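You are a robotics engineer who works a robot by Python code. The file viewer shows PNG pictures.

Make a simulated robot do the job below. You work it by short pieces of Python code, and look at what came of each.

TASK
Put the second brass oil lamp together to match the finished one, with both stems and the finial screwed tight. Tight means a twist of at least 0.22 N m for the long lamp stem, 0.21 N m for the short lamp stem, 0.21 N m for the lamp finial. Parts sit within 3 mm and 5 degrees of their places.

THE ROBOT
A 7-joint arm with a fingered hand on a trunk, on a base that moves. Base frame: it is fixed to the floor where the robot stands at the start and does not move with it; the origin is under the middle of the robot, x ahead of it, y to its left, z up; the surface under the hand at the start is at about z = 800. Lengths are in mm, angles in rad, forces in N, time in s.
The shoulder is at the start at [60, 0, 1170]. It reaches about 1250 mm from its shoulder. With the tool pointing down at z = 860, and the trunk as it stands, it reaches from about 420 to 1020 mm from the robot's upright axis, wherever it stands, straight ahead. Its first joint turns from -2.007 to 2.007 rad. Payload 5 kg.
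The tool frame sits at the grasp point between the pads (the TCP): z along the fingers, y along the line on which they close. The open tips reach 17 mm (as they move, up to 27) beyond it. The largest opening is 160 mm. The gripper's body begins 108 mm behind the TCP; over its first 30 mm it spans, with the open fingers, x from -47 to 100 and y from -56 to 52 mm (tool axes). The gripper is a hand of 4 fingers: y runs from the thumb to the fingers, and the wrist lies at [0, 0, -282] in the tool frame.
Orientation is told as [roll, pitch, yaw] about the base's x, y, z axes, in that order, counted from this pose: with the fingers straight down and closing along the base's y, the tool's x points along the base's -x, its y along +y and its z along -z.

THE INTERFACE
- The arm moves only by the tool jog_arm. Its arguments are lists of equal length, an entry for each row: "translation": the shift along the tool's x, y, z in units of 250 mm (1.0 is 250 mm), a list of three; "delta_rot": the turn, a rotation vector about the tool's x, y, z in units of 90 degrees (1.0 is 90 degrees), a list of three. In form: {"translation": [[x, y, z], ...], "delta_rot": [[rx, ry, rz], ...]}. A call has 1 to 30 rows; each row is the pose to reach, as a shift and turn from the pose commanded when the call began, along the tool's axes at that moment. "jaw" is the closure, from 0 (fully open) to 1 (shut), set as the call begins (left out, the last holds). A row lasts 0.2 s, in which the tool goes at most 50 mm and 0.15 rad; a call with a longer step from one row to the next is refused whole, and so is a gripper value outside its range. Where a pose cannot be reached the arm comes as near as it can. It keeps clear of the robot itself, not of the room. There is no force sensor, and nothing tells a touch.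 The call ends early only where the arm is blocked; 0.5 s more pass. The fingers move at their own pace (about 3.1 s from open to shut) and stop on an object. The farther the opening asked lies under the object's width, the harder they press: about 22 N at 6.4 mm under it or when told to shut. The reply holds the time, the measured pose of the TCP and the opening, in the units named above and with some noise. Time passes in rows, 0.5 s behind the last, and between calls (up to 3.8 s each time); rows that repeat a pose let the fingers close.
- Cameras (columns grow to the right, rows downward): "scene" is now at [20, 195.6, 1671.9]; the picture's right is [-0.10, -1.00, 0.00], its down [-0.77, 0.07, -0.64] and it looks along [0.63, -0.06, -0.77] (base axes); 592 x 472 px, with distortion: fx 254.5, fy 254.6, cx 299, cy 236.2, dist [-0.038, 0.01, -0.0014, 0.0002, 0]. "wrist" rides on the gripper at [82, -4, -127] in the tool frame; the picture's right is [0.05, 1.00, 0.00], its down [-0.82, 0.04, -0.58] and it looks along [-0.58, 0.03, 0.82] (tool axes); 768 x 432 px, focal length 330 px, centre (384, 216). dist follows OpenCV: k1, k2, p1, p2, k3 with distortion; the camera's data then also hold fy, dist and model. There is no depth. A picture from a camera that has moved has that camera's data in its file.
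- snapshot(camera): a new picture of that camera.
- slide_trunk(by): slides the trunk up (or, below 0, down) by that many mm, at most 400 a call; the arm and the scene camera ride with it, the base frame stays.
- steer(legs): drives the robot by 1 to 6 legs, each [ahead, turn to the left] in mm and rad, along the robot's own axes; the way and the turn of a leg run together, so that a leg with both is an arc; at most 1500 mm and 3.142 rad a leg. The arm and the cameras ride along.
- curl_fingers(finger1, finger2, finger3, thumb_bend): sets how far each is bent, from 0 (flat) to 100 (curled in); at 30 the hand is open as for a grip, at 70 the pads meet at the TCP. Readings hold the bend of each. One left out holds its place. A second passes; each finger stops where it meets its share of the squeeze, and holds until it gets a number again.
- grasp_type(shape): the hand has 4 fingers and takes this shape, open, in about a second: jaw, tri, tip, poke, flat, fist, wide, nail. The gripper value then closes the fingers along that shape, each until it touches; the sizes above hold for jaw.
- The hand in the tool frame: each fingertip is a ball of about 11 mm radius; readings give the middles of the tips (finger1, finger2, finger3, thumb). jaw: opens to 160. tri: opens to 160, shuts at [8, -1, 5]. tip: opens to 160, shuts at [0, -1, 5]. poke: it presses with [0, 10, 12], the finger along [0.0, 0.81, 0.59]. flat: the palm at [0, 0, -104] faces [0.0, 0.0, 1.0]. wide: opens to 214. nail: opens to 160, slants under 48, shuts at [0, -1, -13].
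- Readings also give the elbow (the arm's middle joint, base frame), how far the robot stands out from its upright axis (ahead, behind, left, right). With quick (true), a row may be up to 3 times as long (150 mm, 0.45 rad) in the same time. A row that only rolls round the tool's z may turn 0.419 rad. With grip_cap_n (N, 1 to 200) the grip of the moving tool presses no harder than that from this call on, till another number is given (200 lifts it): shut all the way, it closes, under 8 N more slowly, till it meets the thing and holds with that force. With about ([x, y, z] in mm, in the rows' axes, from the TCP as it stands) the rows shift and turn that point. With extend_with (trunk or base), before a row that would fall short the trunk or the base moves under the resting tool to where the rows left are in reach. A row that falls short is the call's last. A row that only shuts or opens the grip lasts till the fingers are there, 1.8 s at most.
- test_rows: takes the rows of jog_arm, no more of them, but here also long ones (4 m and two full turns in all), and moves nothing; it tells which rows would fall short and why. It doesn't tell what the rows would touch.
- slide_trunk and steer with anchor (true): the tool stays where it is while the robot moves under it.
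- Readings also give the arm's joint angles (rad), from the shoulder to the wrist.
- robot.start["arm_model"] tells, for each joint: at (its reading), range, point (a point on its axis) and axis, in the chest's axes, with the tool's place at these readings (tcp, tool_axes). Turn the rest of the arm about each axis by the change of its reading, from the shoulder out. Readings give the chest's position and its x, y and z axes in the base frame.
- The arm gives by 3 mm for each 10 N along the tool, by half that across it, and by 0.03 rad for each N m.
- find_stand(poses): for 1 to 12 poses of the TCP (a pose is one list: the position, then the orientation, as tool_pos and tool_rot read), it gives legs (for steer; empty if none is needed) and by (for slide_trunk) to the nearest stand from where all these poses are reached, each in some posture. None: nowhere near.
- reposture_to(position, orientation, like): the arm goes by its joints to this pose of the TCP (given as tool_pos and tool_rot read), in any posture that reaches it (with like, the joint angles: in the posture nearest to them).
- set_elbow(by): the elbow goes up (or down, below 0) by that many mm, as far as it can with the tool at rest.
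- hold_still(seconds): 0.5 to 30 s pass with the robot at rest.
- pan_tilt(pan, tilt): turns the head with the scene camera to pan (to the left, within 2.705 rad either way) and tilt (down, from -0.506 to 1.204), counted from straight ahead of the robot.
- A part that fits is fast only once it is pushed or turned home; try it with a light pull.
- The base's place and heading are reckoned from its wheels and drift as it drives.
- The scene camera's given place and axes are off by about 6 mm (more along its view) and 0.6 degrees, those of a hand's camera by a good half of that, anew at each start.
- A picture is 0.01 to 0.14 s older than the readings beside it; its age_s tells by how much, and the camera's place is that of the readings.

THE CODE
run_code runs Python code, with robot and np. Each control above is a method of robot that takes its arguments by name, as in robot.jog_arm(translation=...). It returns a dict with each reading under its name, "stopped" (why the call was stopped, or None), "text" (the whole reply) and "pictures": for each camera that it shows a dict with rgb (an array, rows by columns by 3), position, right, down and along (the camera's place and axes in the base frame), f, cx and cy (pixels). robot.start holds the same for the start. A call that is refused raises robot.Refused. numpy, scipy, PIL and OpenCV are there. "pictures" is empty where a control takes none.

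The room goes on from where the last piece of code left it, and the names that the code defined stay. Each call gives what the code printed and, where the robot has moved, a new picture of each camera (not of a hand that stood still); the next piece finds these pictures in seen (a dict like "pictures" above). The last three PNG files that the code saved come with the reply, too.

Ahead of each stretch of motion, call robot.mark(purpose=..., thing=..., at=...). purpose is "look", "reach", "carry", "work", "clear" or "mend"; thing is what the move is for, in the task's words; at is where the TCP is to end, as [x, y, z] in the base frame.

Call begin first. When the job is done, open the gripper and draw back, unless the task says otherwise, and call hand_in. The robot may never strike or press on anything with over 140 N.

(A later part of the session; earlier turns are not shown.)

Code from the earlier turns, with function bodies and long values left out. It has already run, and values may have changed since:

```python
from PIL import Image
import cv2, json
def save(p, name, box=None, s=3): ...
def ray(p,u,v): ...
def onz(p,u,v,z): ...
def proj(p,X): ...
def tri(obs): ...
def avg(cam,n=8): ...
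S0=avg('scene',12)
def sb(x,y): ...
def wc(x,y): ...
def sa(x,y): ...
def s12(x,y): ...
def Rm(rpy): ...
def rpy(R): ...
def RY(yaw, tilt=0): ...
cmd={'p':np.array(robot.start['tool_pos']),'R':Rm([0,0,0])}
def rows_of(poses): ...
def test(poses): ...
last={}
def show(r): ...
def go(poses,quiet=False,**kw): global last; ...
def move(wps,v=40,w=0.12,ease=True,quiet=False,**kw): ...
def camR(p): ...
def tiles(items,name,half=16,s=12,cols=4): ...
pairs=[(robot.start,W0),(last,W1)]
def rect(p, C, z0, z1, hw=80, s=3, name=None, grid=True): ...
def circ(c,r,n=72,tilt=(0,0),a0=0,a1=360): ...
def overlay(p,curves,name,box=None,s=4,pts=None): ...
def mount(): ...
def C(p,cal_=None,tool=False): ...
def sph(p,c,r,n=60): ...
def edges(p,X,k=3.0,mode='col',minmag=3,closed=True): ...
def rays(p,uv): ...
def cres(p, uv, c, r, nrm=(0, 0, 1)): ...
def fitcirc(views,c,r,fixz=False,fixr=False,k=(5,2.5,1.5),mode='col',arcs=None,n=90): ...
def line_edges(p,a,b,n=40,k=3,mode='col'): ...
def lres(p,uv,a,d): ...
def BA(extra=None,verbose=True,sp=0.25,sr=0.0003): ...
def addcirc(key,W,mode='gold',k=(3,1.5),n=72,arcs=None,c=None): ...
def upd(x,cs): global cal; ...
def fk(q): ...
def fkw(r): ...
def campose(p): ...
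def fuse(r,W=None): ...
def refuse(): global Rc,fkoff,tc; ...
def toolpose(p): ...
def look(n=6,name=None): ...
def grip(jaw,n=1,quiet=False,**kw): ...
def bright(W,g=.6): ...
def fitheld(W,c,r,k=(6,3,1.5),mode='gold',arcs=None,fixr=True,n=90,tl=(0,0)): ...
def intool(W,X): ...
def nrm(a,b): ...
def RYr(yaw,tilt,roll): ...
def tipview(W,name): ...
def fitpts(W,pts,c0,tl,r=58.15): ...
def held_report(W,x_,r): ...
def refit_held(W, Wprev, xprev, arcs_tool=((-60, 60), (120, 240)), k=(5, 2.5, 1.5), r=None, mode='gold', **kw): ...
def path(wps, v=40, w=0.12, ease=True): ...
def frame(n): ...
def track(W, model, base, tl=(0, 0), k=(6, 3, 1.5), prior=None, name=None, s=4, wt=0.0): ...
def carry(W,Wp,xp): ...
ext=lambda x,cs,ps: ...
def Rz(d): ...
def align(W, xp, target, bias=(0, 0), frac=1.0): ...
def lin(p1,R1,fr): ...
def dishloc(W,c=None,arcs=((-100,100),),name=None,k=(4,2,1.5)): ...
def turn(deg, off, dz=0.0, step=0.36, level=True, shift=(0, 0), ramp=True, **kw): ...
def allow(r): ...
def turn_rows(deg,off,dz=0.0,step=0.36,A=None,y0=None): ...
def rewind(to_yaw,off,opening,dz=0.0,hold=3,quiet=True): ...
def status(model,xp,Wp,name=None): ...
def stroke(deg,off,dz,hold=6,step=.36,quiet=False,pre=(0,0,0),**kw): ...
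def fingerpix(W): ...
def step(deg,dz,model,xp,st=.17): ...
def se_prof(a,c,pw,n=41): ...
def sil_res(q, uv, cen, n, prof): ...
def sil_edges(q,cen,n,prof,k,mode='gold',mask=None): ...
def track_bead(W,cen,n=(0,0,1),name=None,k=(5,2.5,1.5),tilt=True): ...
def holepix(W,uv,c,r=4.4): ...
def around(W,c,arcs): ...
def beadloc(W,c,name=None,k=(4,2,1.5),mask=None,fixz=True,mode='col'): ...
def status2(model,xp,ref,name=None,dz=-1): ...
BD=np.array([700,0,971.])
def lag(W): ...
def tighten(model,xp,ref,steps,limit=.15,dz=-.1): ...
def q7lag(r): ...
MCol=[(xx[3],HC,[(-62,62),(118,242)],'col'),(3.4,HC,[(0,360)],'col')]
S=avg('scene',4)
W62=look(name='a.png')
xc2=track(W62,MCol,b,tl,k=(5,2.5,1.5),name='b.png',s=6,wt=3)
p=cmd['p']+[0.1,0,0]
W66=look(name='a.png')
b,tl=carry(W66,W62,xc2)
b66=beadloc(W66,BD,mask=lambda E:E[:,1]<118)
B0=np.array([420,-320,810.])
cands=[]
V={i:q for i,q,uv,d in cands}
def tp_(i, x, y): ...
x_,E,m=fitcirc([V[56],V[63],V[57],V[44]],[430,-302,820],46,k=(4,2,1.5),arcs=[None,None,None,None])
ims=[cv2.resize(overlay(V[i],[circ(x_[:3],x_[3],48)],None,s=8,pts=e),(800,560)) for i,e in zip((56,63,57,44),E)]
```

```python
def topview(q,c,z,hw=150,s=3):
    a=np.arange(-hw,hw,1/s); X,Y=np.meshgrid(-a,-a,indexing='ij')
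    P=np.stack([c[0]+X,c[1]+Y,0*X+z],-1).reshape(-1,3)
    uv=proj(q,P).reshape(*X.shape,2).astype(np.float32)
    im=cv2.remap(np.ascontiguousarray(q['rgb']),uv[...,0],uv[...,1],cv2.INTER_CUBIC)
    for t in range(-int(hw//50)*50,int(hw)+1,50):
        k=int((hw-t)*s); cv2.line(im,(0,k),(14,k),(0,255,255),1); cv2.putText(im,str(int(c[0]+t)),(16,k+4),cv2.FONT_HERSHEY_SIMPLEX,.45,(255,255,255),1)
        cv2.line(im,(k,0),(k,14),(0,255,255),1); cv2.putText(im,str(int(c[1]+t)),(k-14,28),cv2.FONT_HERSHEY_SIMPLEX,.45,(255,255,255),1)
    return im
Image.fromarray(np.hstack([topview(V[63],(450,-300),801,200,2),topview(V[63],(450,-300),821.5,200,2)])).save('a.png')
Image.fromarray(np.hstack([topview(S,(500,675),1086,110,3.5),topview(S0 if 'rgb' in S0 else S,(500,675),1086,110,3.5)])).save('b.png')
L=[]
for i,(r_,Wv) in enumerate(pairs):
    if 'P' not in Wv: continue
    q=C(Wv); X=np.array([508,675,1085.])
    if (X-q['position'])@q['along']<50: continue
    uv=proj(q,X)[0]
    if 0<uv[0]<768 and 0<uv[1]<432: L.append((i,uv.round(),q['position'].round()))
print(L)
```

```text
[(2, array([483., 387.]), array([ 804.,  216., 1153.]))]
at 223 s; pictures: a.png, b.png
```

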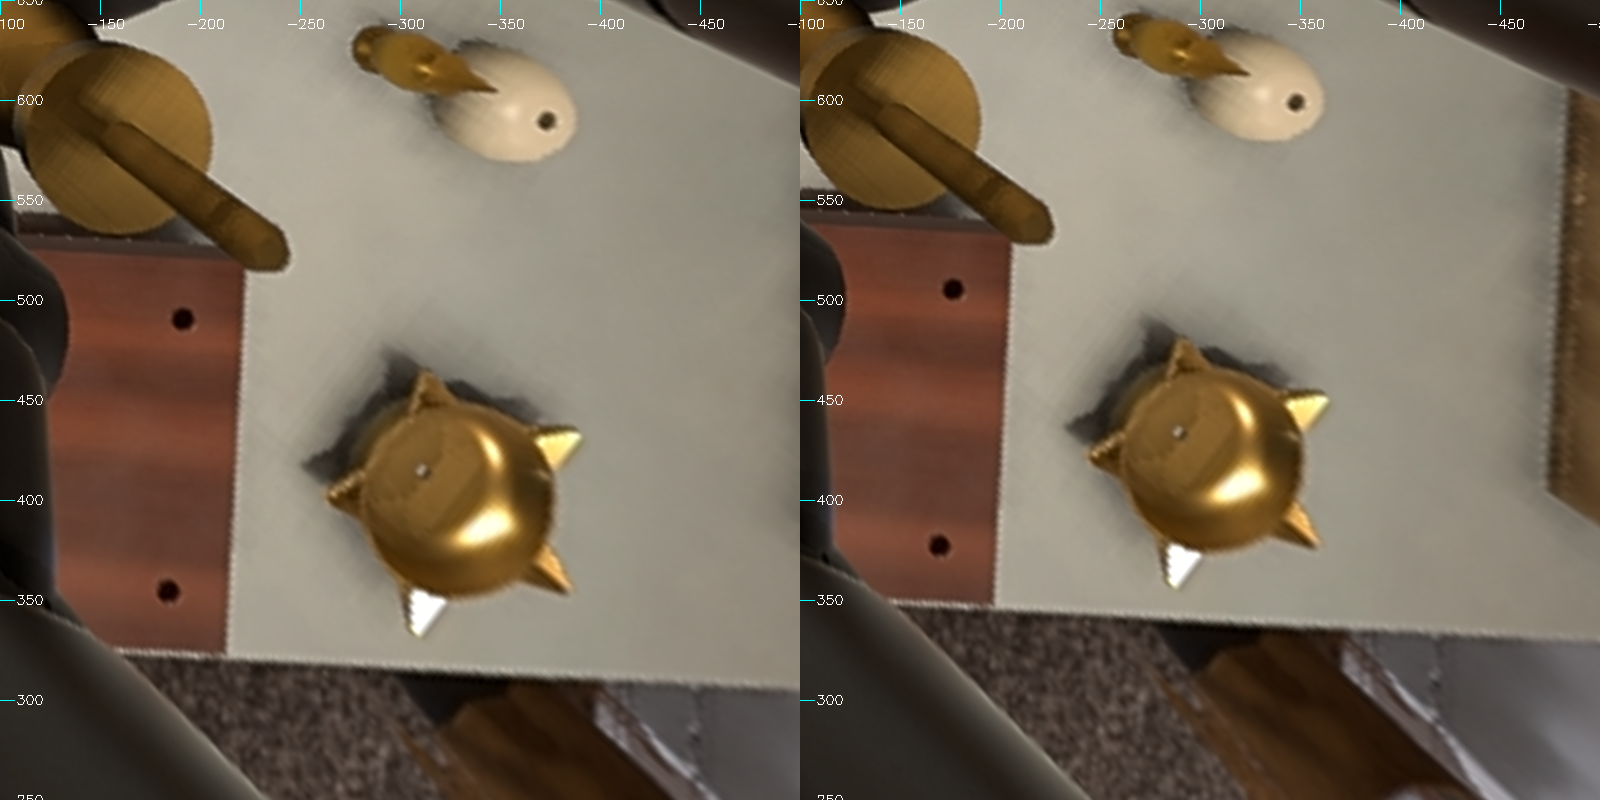

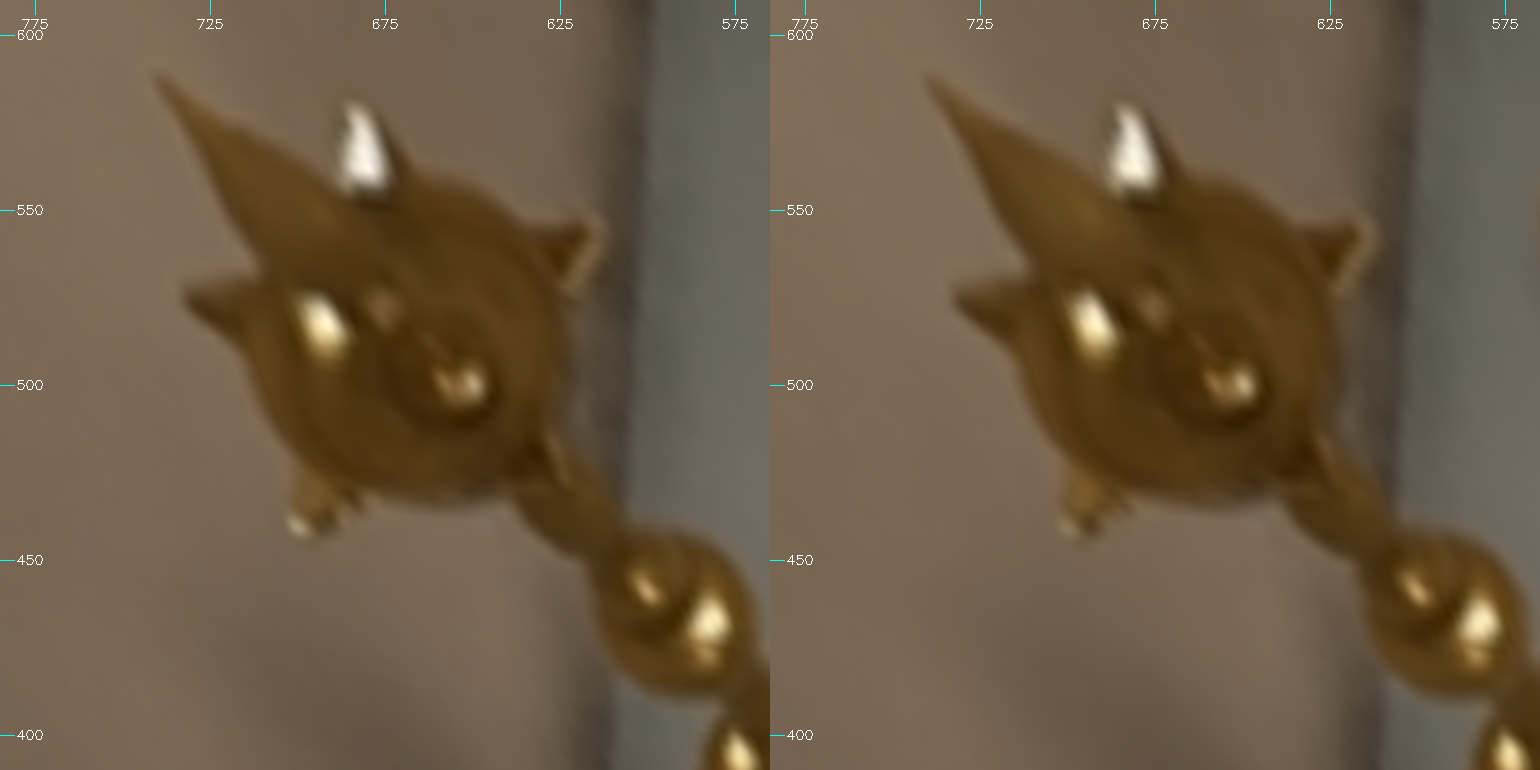

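```python
BW=np.array([416.5,-308.6,800.55]); yawB=-92.8
tgt=BW+RY(yawB)@np.array([0,1.3,0])*1; tgt[2]=848
p=cmd['p'].copy()
wps=[(p+[0,0,45],-100,0),([600,-130,1100],-98,0),([450,-285,950],-94,0),(tgt,yawB,0)]
poses,y=path(wps,v=42); print(len(poses),test(poses)['text'])
robot.mark(purpose='clear',thing='lamp collar',at=list(map(float,p+[0,0,45])))
r=go([(cmd['p'],cmd['R'])]*3+poses[:2],jaw=1-116/160,quiet=True); print(r['gripper_width'],r['tool_pos'],r['stopped'])
robot.mark(purpose='reach',thing='spouted lamp bowl',at=[416.5,-308.6,820.5])
r=go(poses[2:]); cmd['yaw']=y
W67=look(name='a.png')
```

```text
16 every row is in reach
fingertips at the last pose, as now bent (base frame): [[517.0, -282.0, 845.0], [445.0, -309.0, 842.0], [510.0, -342.0, 843.0], [385.0, -306.0, 844.0]]
113.3 [691.4, -11.0, 1112.8] None
stopped None | t 230.3 pos [418.1, -309.0, 847.0] rot [  0.17   0.11 -92.76] w 113.3 bend [1.0, 41.0, 2.0, 42.0]
  q [0.688, 0.585, -0.031, 2.295, 0.082, 0.264, -0.745] elbow [299.2, -202.0, 1561.4] chest [0.4, 0.6, 1168.8] | cmd [ 417.8  -308.66  848.  ] [  0.    0.  -92.8]
fused [ 417.5  -308.85  846.41] [  0.12   0.21 -92.74] -cmd [-0.3  -0.19 -1.59]
at 230 s; pictures: scene, wrist, a.png
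```

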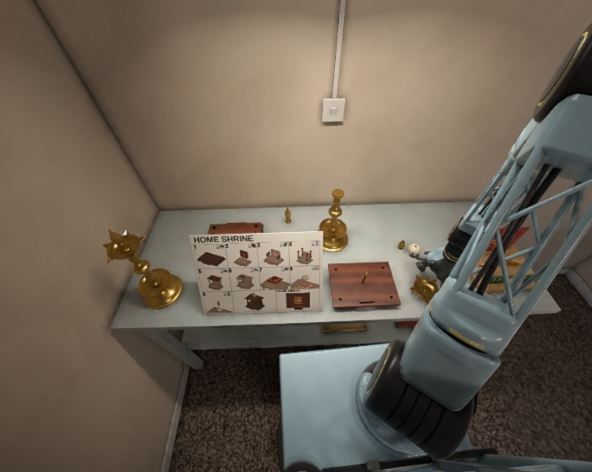

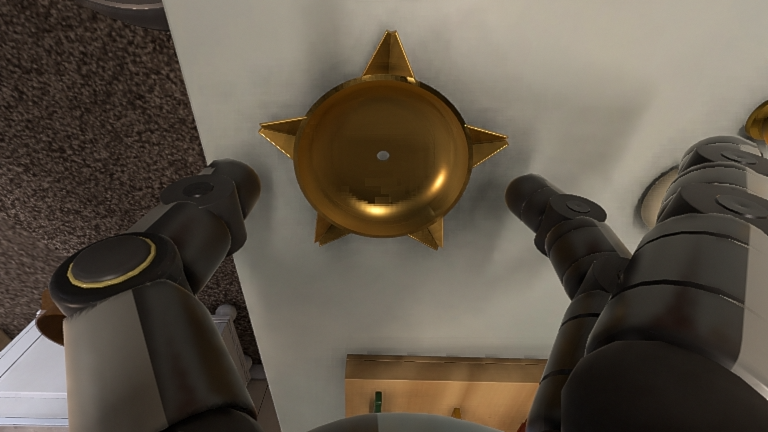

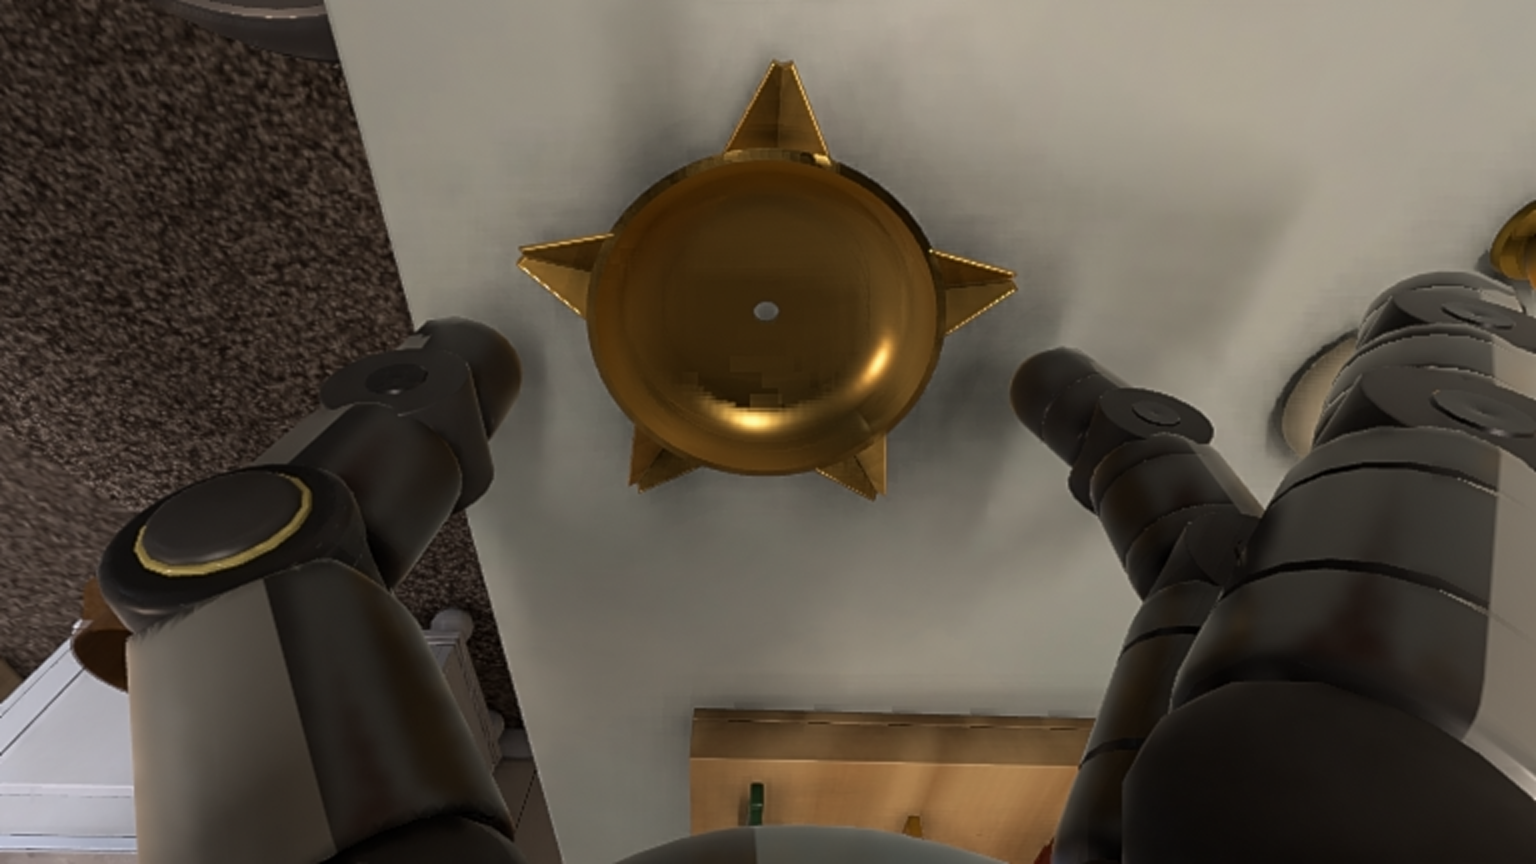

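```python
q=C(W67)
hx,Eh,m=fitcirc([q],onz(q,382.5,155.3,801.5),3.4,fixz=True,n=24,k=(3,1.5)); print('hole',hx,m,intool(W67,hx[:3]))
rimarcs=[(15.2+72*k+17,15.2+72*k+55) for k in range(5)]
for z in (819,821.5,824):
    x_,E,m=fitcirc([q],[hx[0],hx[1],z],45.5,fixz=True,n=180,k=(4,2,1.5),arcs=[rimarcs],mode='gold'); print(z,x_,m)
tipsuv=[(391.5,30.5),(508,140.3),(440.3,248),(317,244),(259,127.5)]
for z in (819,821.5,824):
    P=np.array([onz(q,u,v,z) for u,v in tipsuv]); c=P.mean(0); print(z,c,np.linalg.norm(P-c,axis=1),np.degrees(np.arctan2(*(P-c).T[[1,0]])))
x_,E,m=fitcirc([q],[hx[0],hx[1],821.5],45.5,fixz=True,n=180,k=(4,2,1.5),arcs=[rimarcs],mode='gold')
overlay(bright(q),[circ(x_[:3],x_[3],72),circ(hx[:3],hx[3],12)],'b.png',box=(245,15,525,265),s=5,pts=E[0])
print(last['fingertips'])
# side profile of the bowl from a low earlier view
Image.fromarray(np.vstack([rect(bright(V[i]),hx[:2],790,835,75,8) for i in (40,72,35)])).save('c.png')
```

```text
hole [ 416.88 -308.93  801.5     3.11] 0.31399494583725535 [-0.27 -0.71 44.9 ]
819 [ 416.84 -308.39  819.     46.34] 0.14840087363054572
821.5 [ 416.83 -307.12  821.5    45.6 ] 0.14839128231477974
824 [ 416.81 -305.86  824.     44.86] 0.14852719013074958
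819 [ 417.17 -309.51  819.  ] [64.78 64.55 64.66 64.84 64.83] [  87.04   14.82  -56.69 -128.93  158.96]
821.5 [ 417.16 -308.22  821.5 ] [63.75 63.52 63.63 63.8  63.8 ] [  87.04   14.82  -56.69 -128.93  158.96]
824 [ 417.14 -306.94  824.  ] [62.71 62.49 62.6  62.77 62.76] [  87.04   14.82  -56.69 -128.93  158.96]
[[29.6, 123.8, -14.4], [0.4, 68.1, 6.4], [-30.6, 123.9, -14.5], [0.7, -69.9, 3.8]]
at 230 s; pictures: b.png, c.png
```

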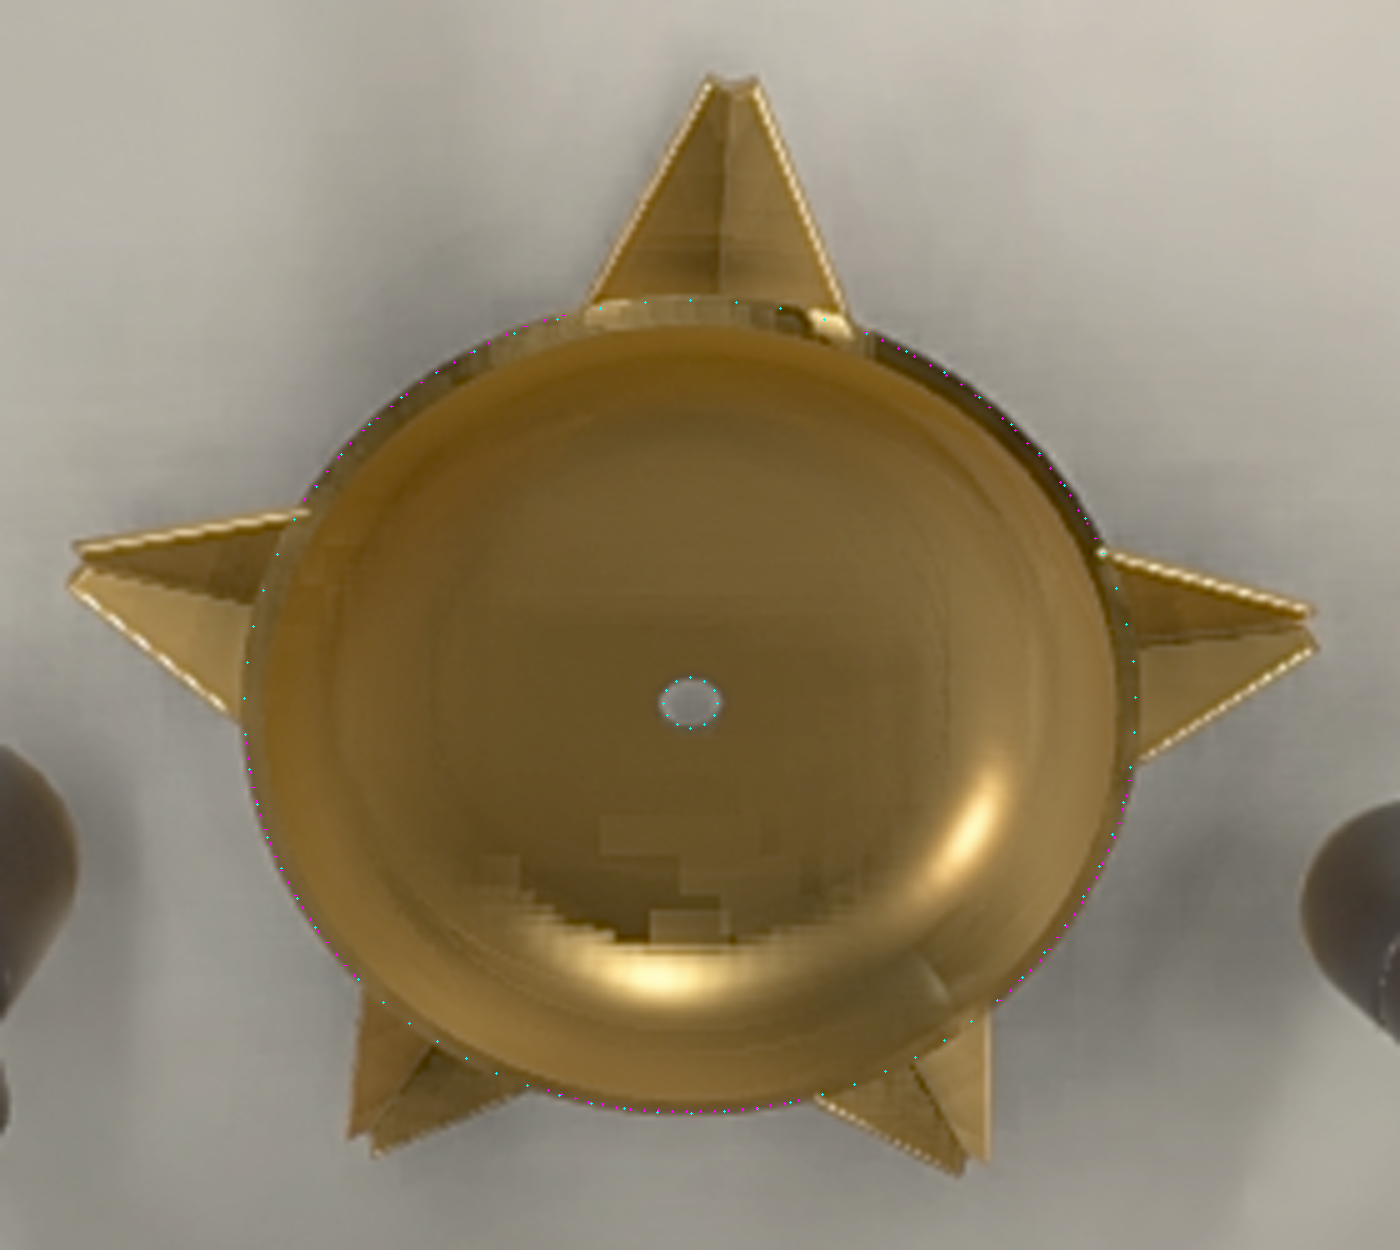

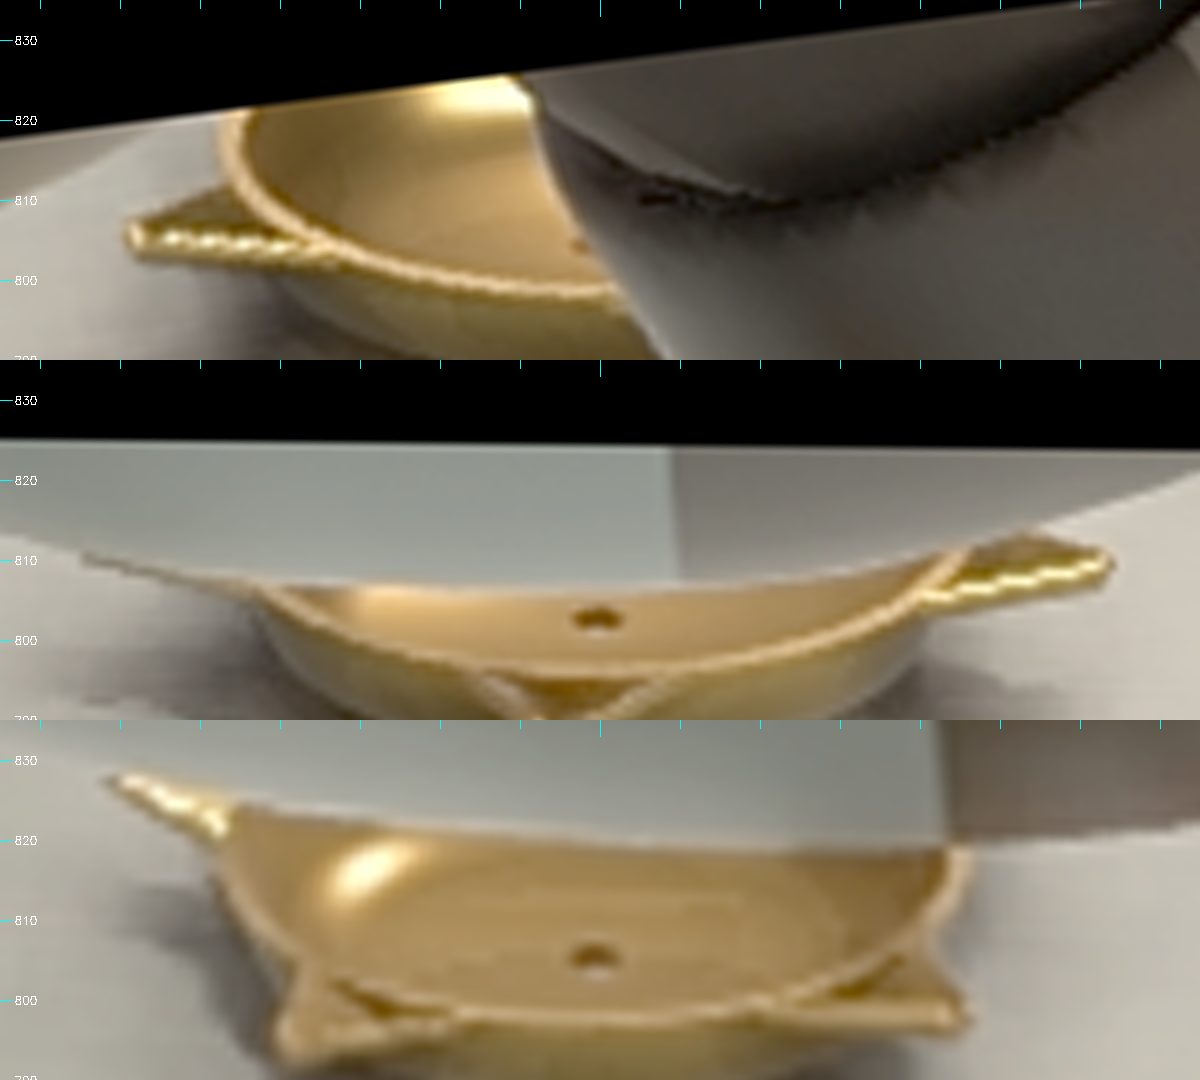

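```python
BW=np.array([416.85,-308.55,800.55]); HB=18.0; RB=46.5
cur=intool(W67,BW+[0,0,14]); print(cur)
d=W67['Rt']@np.array([cur[0]-1.3,cur[1]+1.1,0]); p=cmd['p']+d; p[2]=819.8; print(p)
r=go(lin(p,cmd['R'],[.3,.7,.92,1]),quiet=True)
r=grip(1.0,n=2,grip_cap_n=10)
W68=look(name='a.png')
def bowlfit(W,c,tl=(0,0),ph=15.0,name=None,wt=0,k=(5,2.5,1.5)):
    q=C(W); d=q['position']-np.array(c); a=np.degrees(np.arctan2(d[1],d[0]))
    arcs=[(ph+72*j+17-a,ph+72*j+55-a) for j in range(5)]
    arcs=[((a0+180)%360-180,(a0+180)%360-180+38) for a0,a1 in arcs]
    arcs=[((a0,min(a1,a1 if not(60<a1<130) else a1))) for a0,a1 in arcs]
    arcs=[(max(a0,108) if 80<a0<110 else a0, min(a1,-108) if -110<a1<-80 else a1) for a0,a1 in arcs]
    return track(W,[(RB,HB,arcs,'gold'),(3.15,1.6,[(0,360)],'col')],c,tl,k=k,wt=wt,name=name,s=4)
xw=bowlfit(W68,BW,name='b.png')
```

```text
[ 0.15 -0.73 31.86]
[ 418.12 -309.83  819.8 ]
stopped None | t 233.4 pos [416.7, -308.8, 819.5] rot [  0.17   0.   -92.76] w 86.5 bend [10.0, 50.0, 11.0, 47.0]
  q [0.693, 0.646, -0.024, 2.288, 0.082, 0.211, -0.745] elbow [315.6, -215.6, 1542.1] chest [0.5, 0.4, 1168.8] | cmd [ 418.12 -309.83  819.8 ] [  0.    0.  -92.8]
  tips [[30.5, 114.3, -5.3], [-0.4, 50.5, 5.8], [-29.9, 114.8, -7.5], [-0.9, -59.5, 4.3]]
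fused [ 416.93 -308.81  818.71] [  0.05   0.14 -92.7 ] -cmd [-1.19  1.02 -1.09]
base [ 415.22 -305.67  801.26] lean deg [-0.06 -1.3 ] | in tool [ 3.01 -1.87 17.45] [-1.17  0.05] res [0.19, 0.43] [34, 60]
at 233 s; pictures: scene, wrist, a.png, b.png
```

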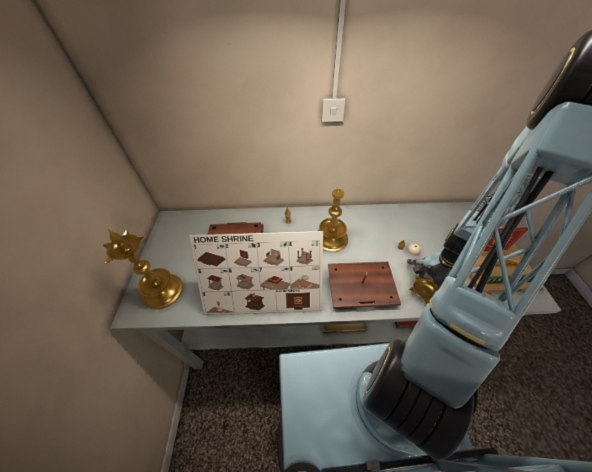

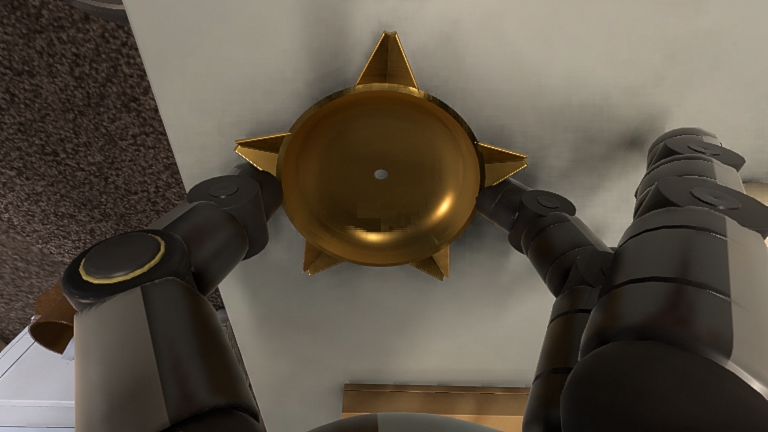

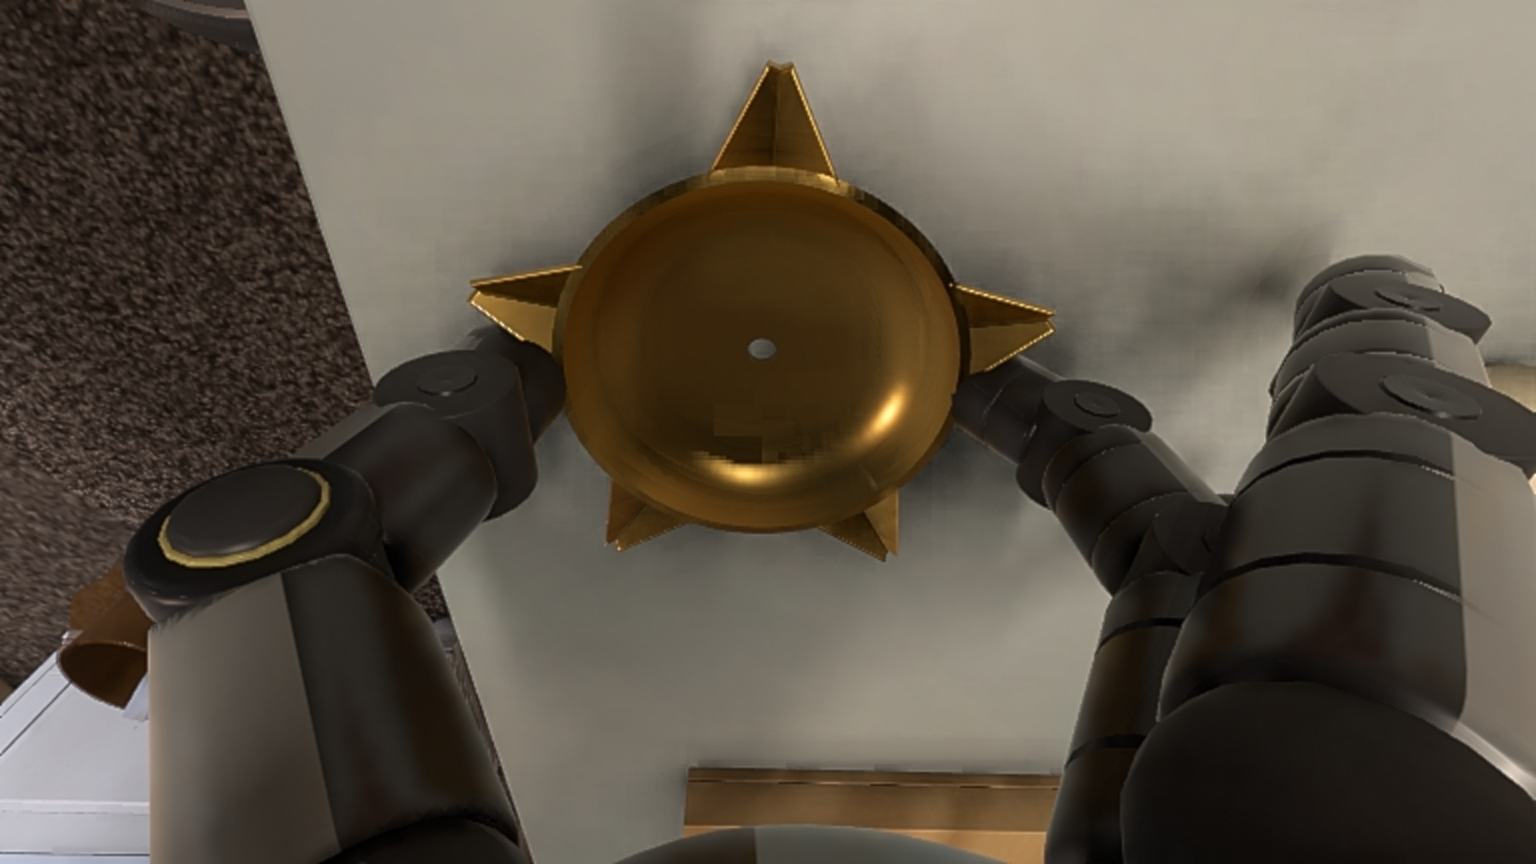

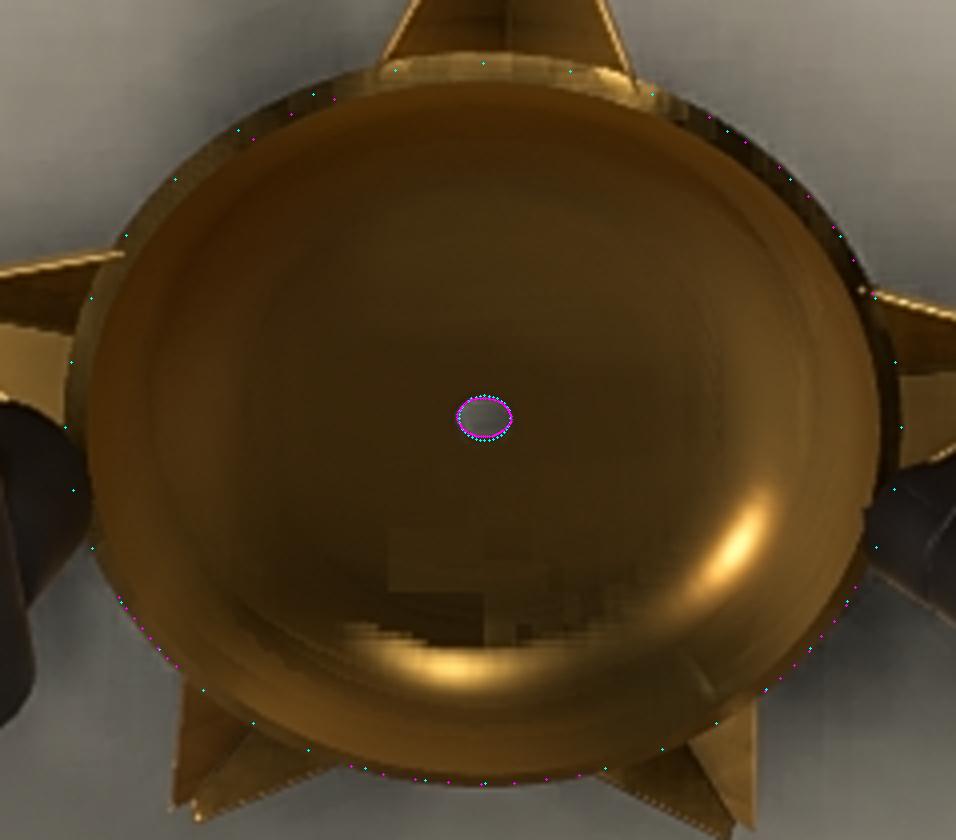

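```python
robot.mark(purpose='carry',thing='spouted lamp bowl',at=[700,0,1085])
r=grip(1-57/160,n=2,grip_cap_n=15)
p=cmd['p'].copy()
r=go([(p+[0,0,d],cmd['R']) for d in (2,6,11)])
W69=look(name='a.png')
b,tl=carry(W69,W68,xw); xw2=bowlfit(W69,b,tl,name='b.png',k=(9,5,2.5,1.5))
```

```text
stopped None | t 234.3 pos [416.8, -308.8, 819.3] rot [  0.17   0.   -92.76] w 84.9 bend [24.0, 50.0, 26.0, 48.0]
  q [0.693, 0.646, -0.024, 2.288, 0.082, 0.209, -0.745] elbow [315.6, -215.6, 1542.1] chest [0.5, 0.3, 1168.8] | cmd [ 418.12 -309.83  819.8 ] [  0.    0.  -92.8]
  tips [[29.3, 97.6, 3.6], [-0.4, 52.3, 6.7], [-29.8, 95.8, 4.6], [-0.9, -56.7, 3.6]]
stopped None | t 235.4 pos [418.2, -308.2, 830.4] rot [  0.17   0.   -92.76] w 98.0 bend [27.0, 50.0, 27.0, 44.0]
  q [0.689, 0.62, -0.026, 2.292, 0.082, 0.23, -0.744] elbow [311.7, -205.7, 1549.2] chest [0.4, 0.4, 1168.8] | cmd [ 418.12 -309.83  830.8 ] [  0.    0.  -92.8]
fused [ 418.01 -308.34  830.25] [  0.16   0.12 -92.74] -cmd [-0.11  1.49 -0.55]
base [ 416.87 -305.6   813.32] lean deg [0.7  0.29] | in tool [ 2.65 -1.32 16.93] [0.44 0.85] res [0.21, 0.58] [40, 57]
at 235 s; pictures: scene, wrist, a.png, b.png
```

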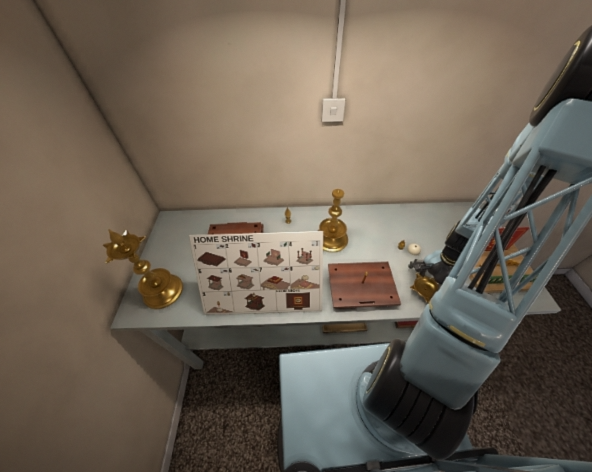

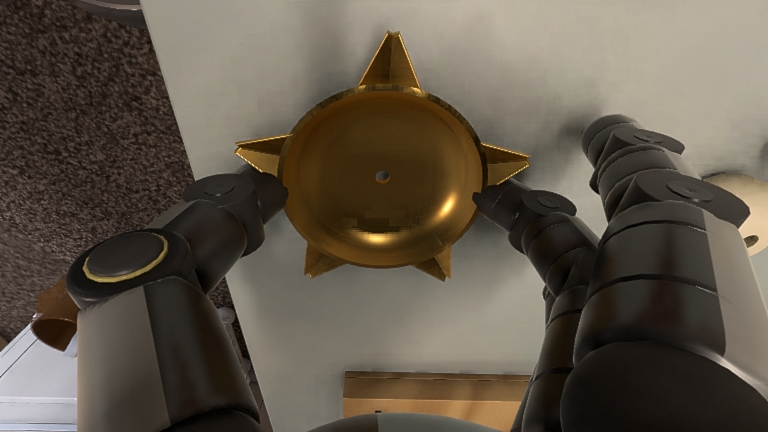

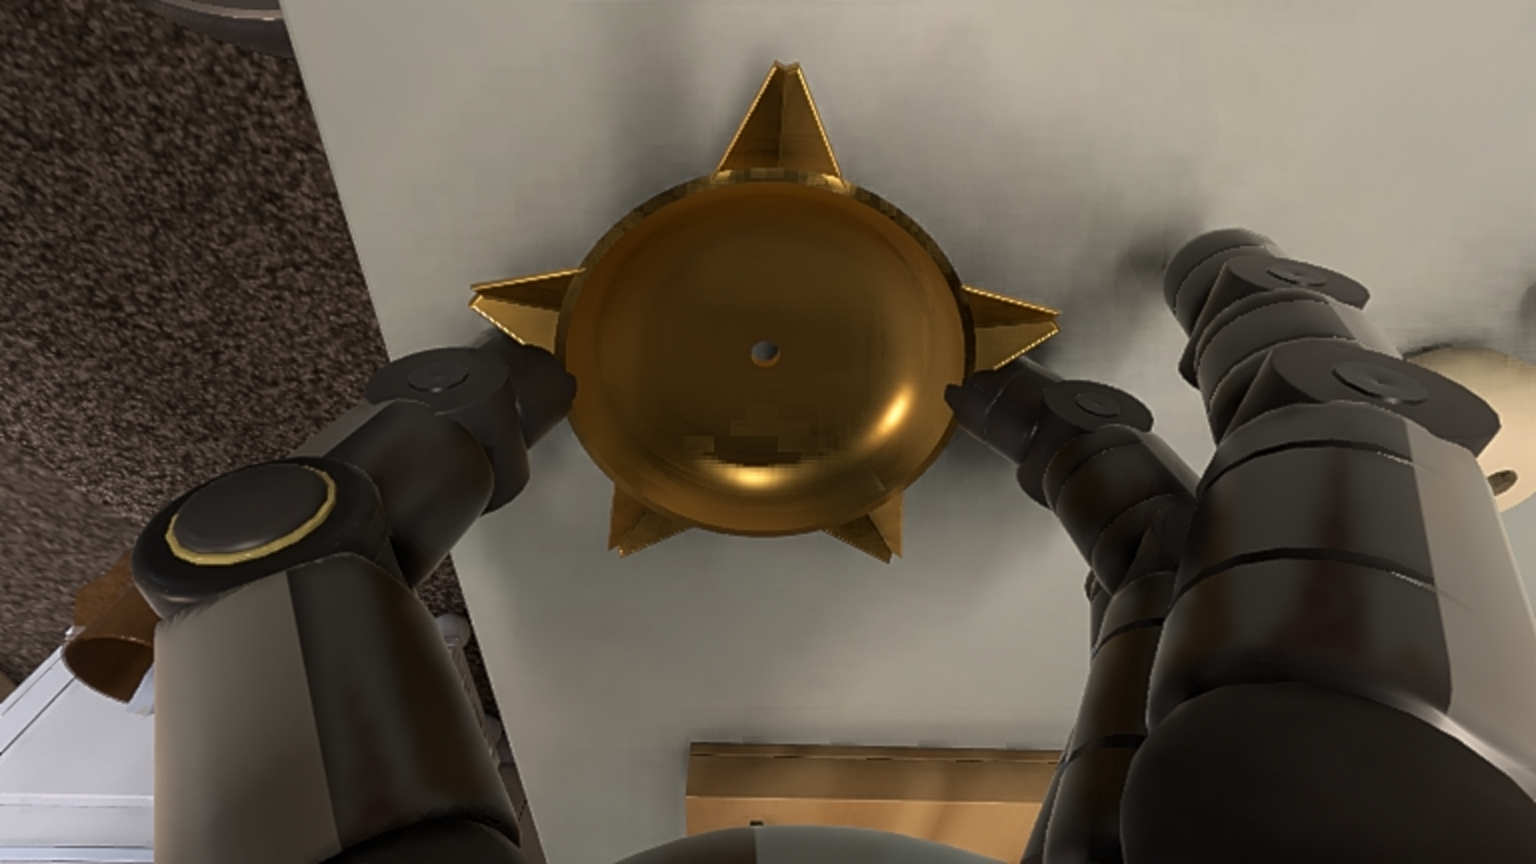

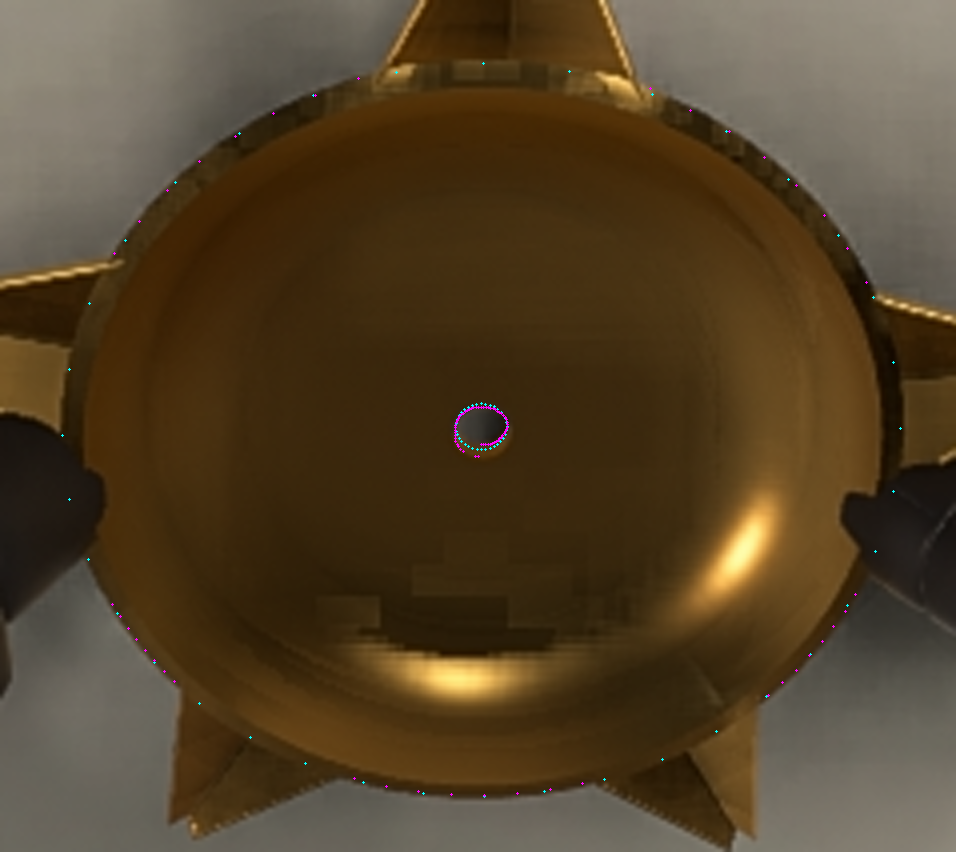

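```python
print(last['text'])
W69b=avg('wrist',6); W69b['P'],W69b['Rt']=W69['P'],W69['Rt']
ims=[cv2.resize(bright(w)['rgb'][20:300,140:600],None,fx=2,fy=2,interpolation=cv2.INTER_CUBIC) for w in (W68,W69,W69b)]
d=np.abs(ims[1].astype(int)-ims[2]).clip(0,60).astype(np.uint8)*4
Image.fromarray(np.vstack([np.hstack(ims[:2]),np.hstack([ims[2],d])])).save('a.png')
```

```text
clock: 235.4
tool_pos: [418.2, -308.2, 830.4]
tool_rot: [0.003, 0.0, -1.619]
gripper_width: 98.0
shape: tip
bend: [27.0, 50.0, 27.0, 44.0]
fingertips: [[29.8, 94.2, 4.0], [-0.4, 52.3, 6.7], [-30.0, 95.4, 3.5], [-0.2, -55.4, 3.5]]
joint angles: [0.689, 0.62, -0.026, 2.292, 0.082, 0.23, -0.744]
elbow: [311.7, -205.7, 1549.2]
joints allow a turn about the tool's z of: [4.887, -3.491]
trunk travel left (down, up): [-525.0, 465.0]
robot x, y, heading: [1.8, 0.3, 0.002]
stands out: [526.0, 310.0, 350.0, 375.0]
chest position: [0.4, 0.4, 1168.8]
chest axes: [[1.0, 0.0, 0.0], [0.0, 1.0, 0.0], [0.0, 0.0, 1.0]]
head pan, tilt: [-0.096, 0.88]
at 235 s; pictures: a.png
```

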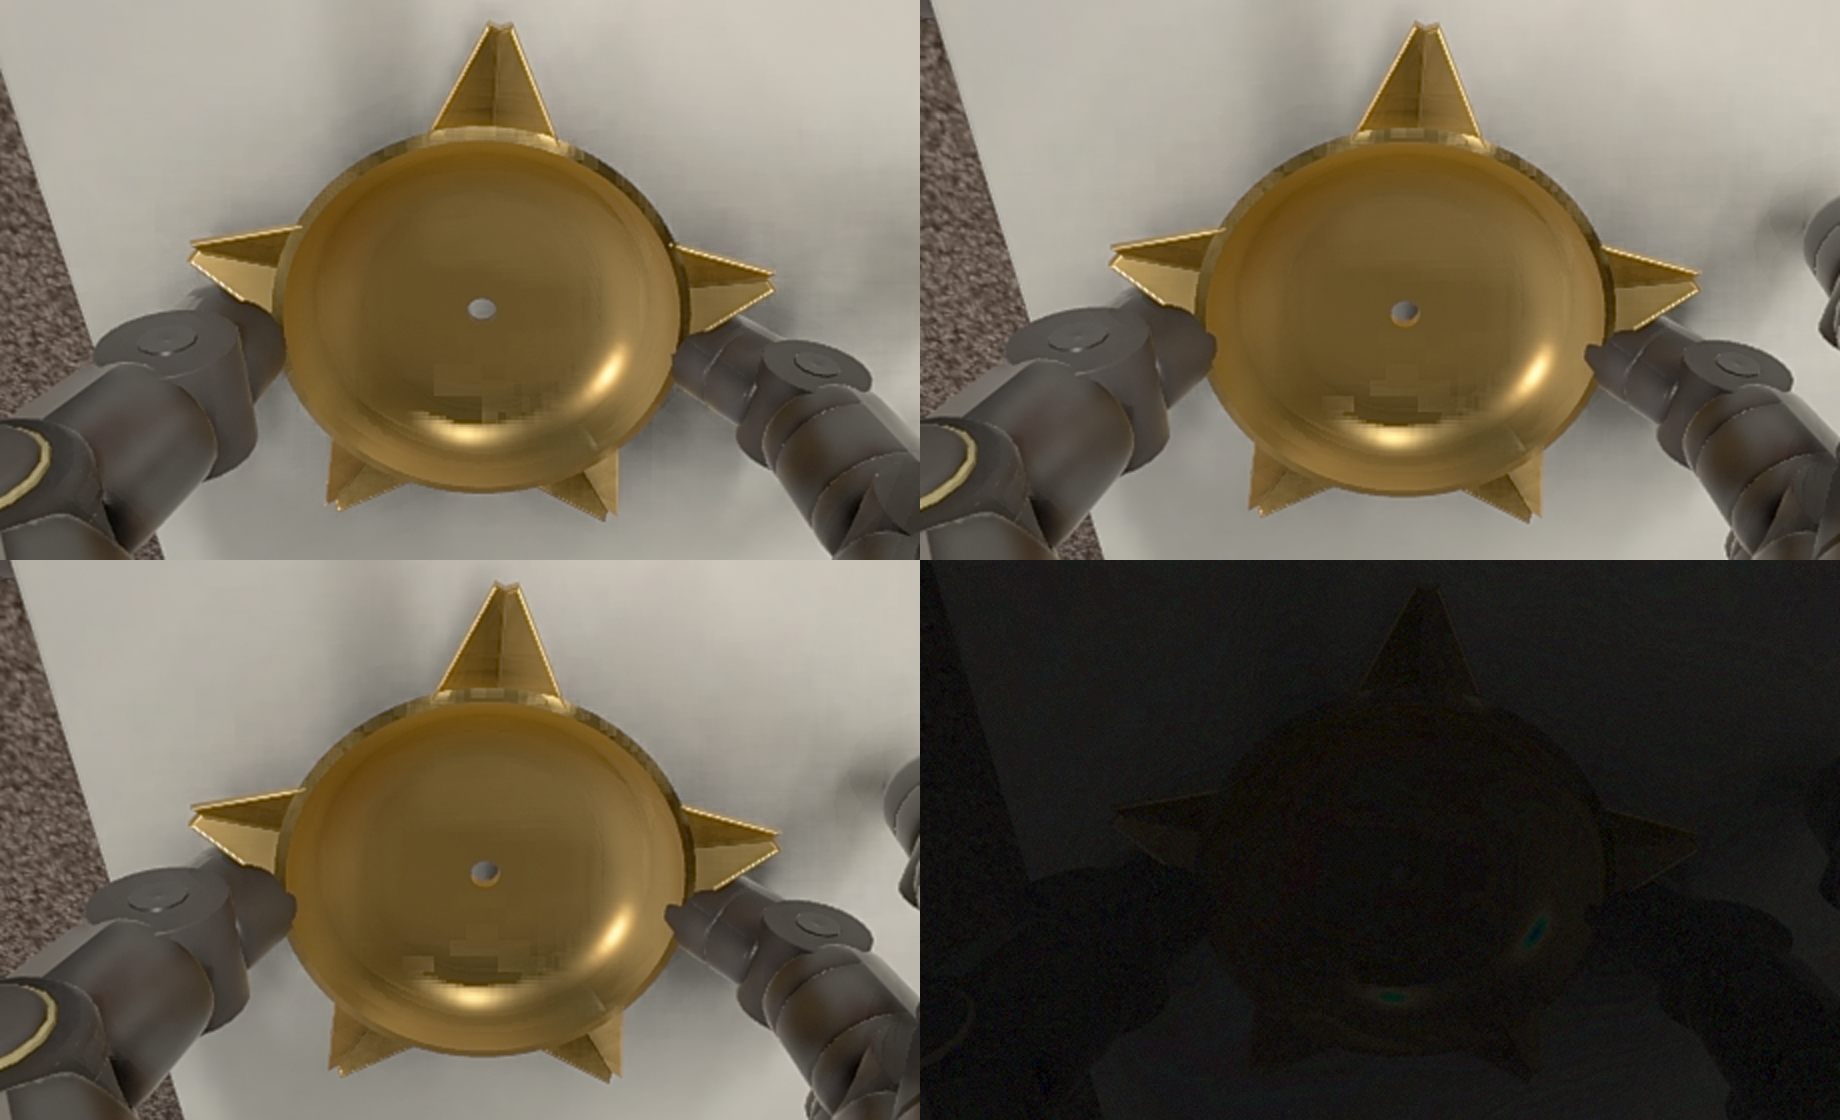

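```python
yawP=-97.8; AX=np.array([700.1,0.3,0])
pl=AX-RY(yawP)@np.array([55,28,0]); pl[2]=1105
wps=[([420,-305,900],-93,0),([540,-180,1075],-96,0),(pl,yawP,0)]
poses,y=path(wps,v=30); print(len(poses),test(poses)['text'])
p0=cmd['p'].copy()
poses=[(p0+(poses[0][0]-p0)*.35,poses[0][1])]+poses[:-1]+[(poses[-1][0]+(poses[-2][0]-poses[-1][0])*.3,poses[-1][1]),poses[-1]]
r=go(poses); cmd['yaw']=y
W70=look(name='a.png')
b,tl=carry(W70,W69,xw2); xw3=bowlfit(W70,b,tl,ph=10,name='b.png',k=(5,2.5,1.5))
```

```text
18 every row is in reach
fingertips at the last pose, as now bent (base frame): [[762.0, -32.0, 1100.0], [716.0, -57.0, 1099.0], [754.0, -92.0, 1101.0], [609.0, -42.0, 1101.0]]
stopped None | t 239.6 pos [665.5, -49.2, 1104.6] rot [  0.06  -0.06 -97.92] w 97.9 bend [27.0, 50.0, 27.0, 44.0]
  q [0.115, 0.347, 0.04, 1.857, -0.017, 0.937, 0.072] elbow [269.7, -23.5, 1627.1] chest [0.8, 0.6, 1168.8] | cmd [ 664.89  -50.39 1105.  ] [  0.    0.  -97.8]
fused [ 665.56  -49.3  1104.51] [  0.     0.03 -97.95] -cmd [ 0.67  1.09 -0.49]
base [ 665.08  -50.03 1083.33] lean deg [-3.88  4.71] | in tool [-0.8  -0.38 21.17] [ 4.16 -4.49] res [0.43, 0.35] [39, 60]
at 240 s; pictures: scene, wrist, a.png, b.png
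```

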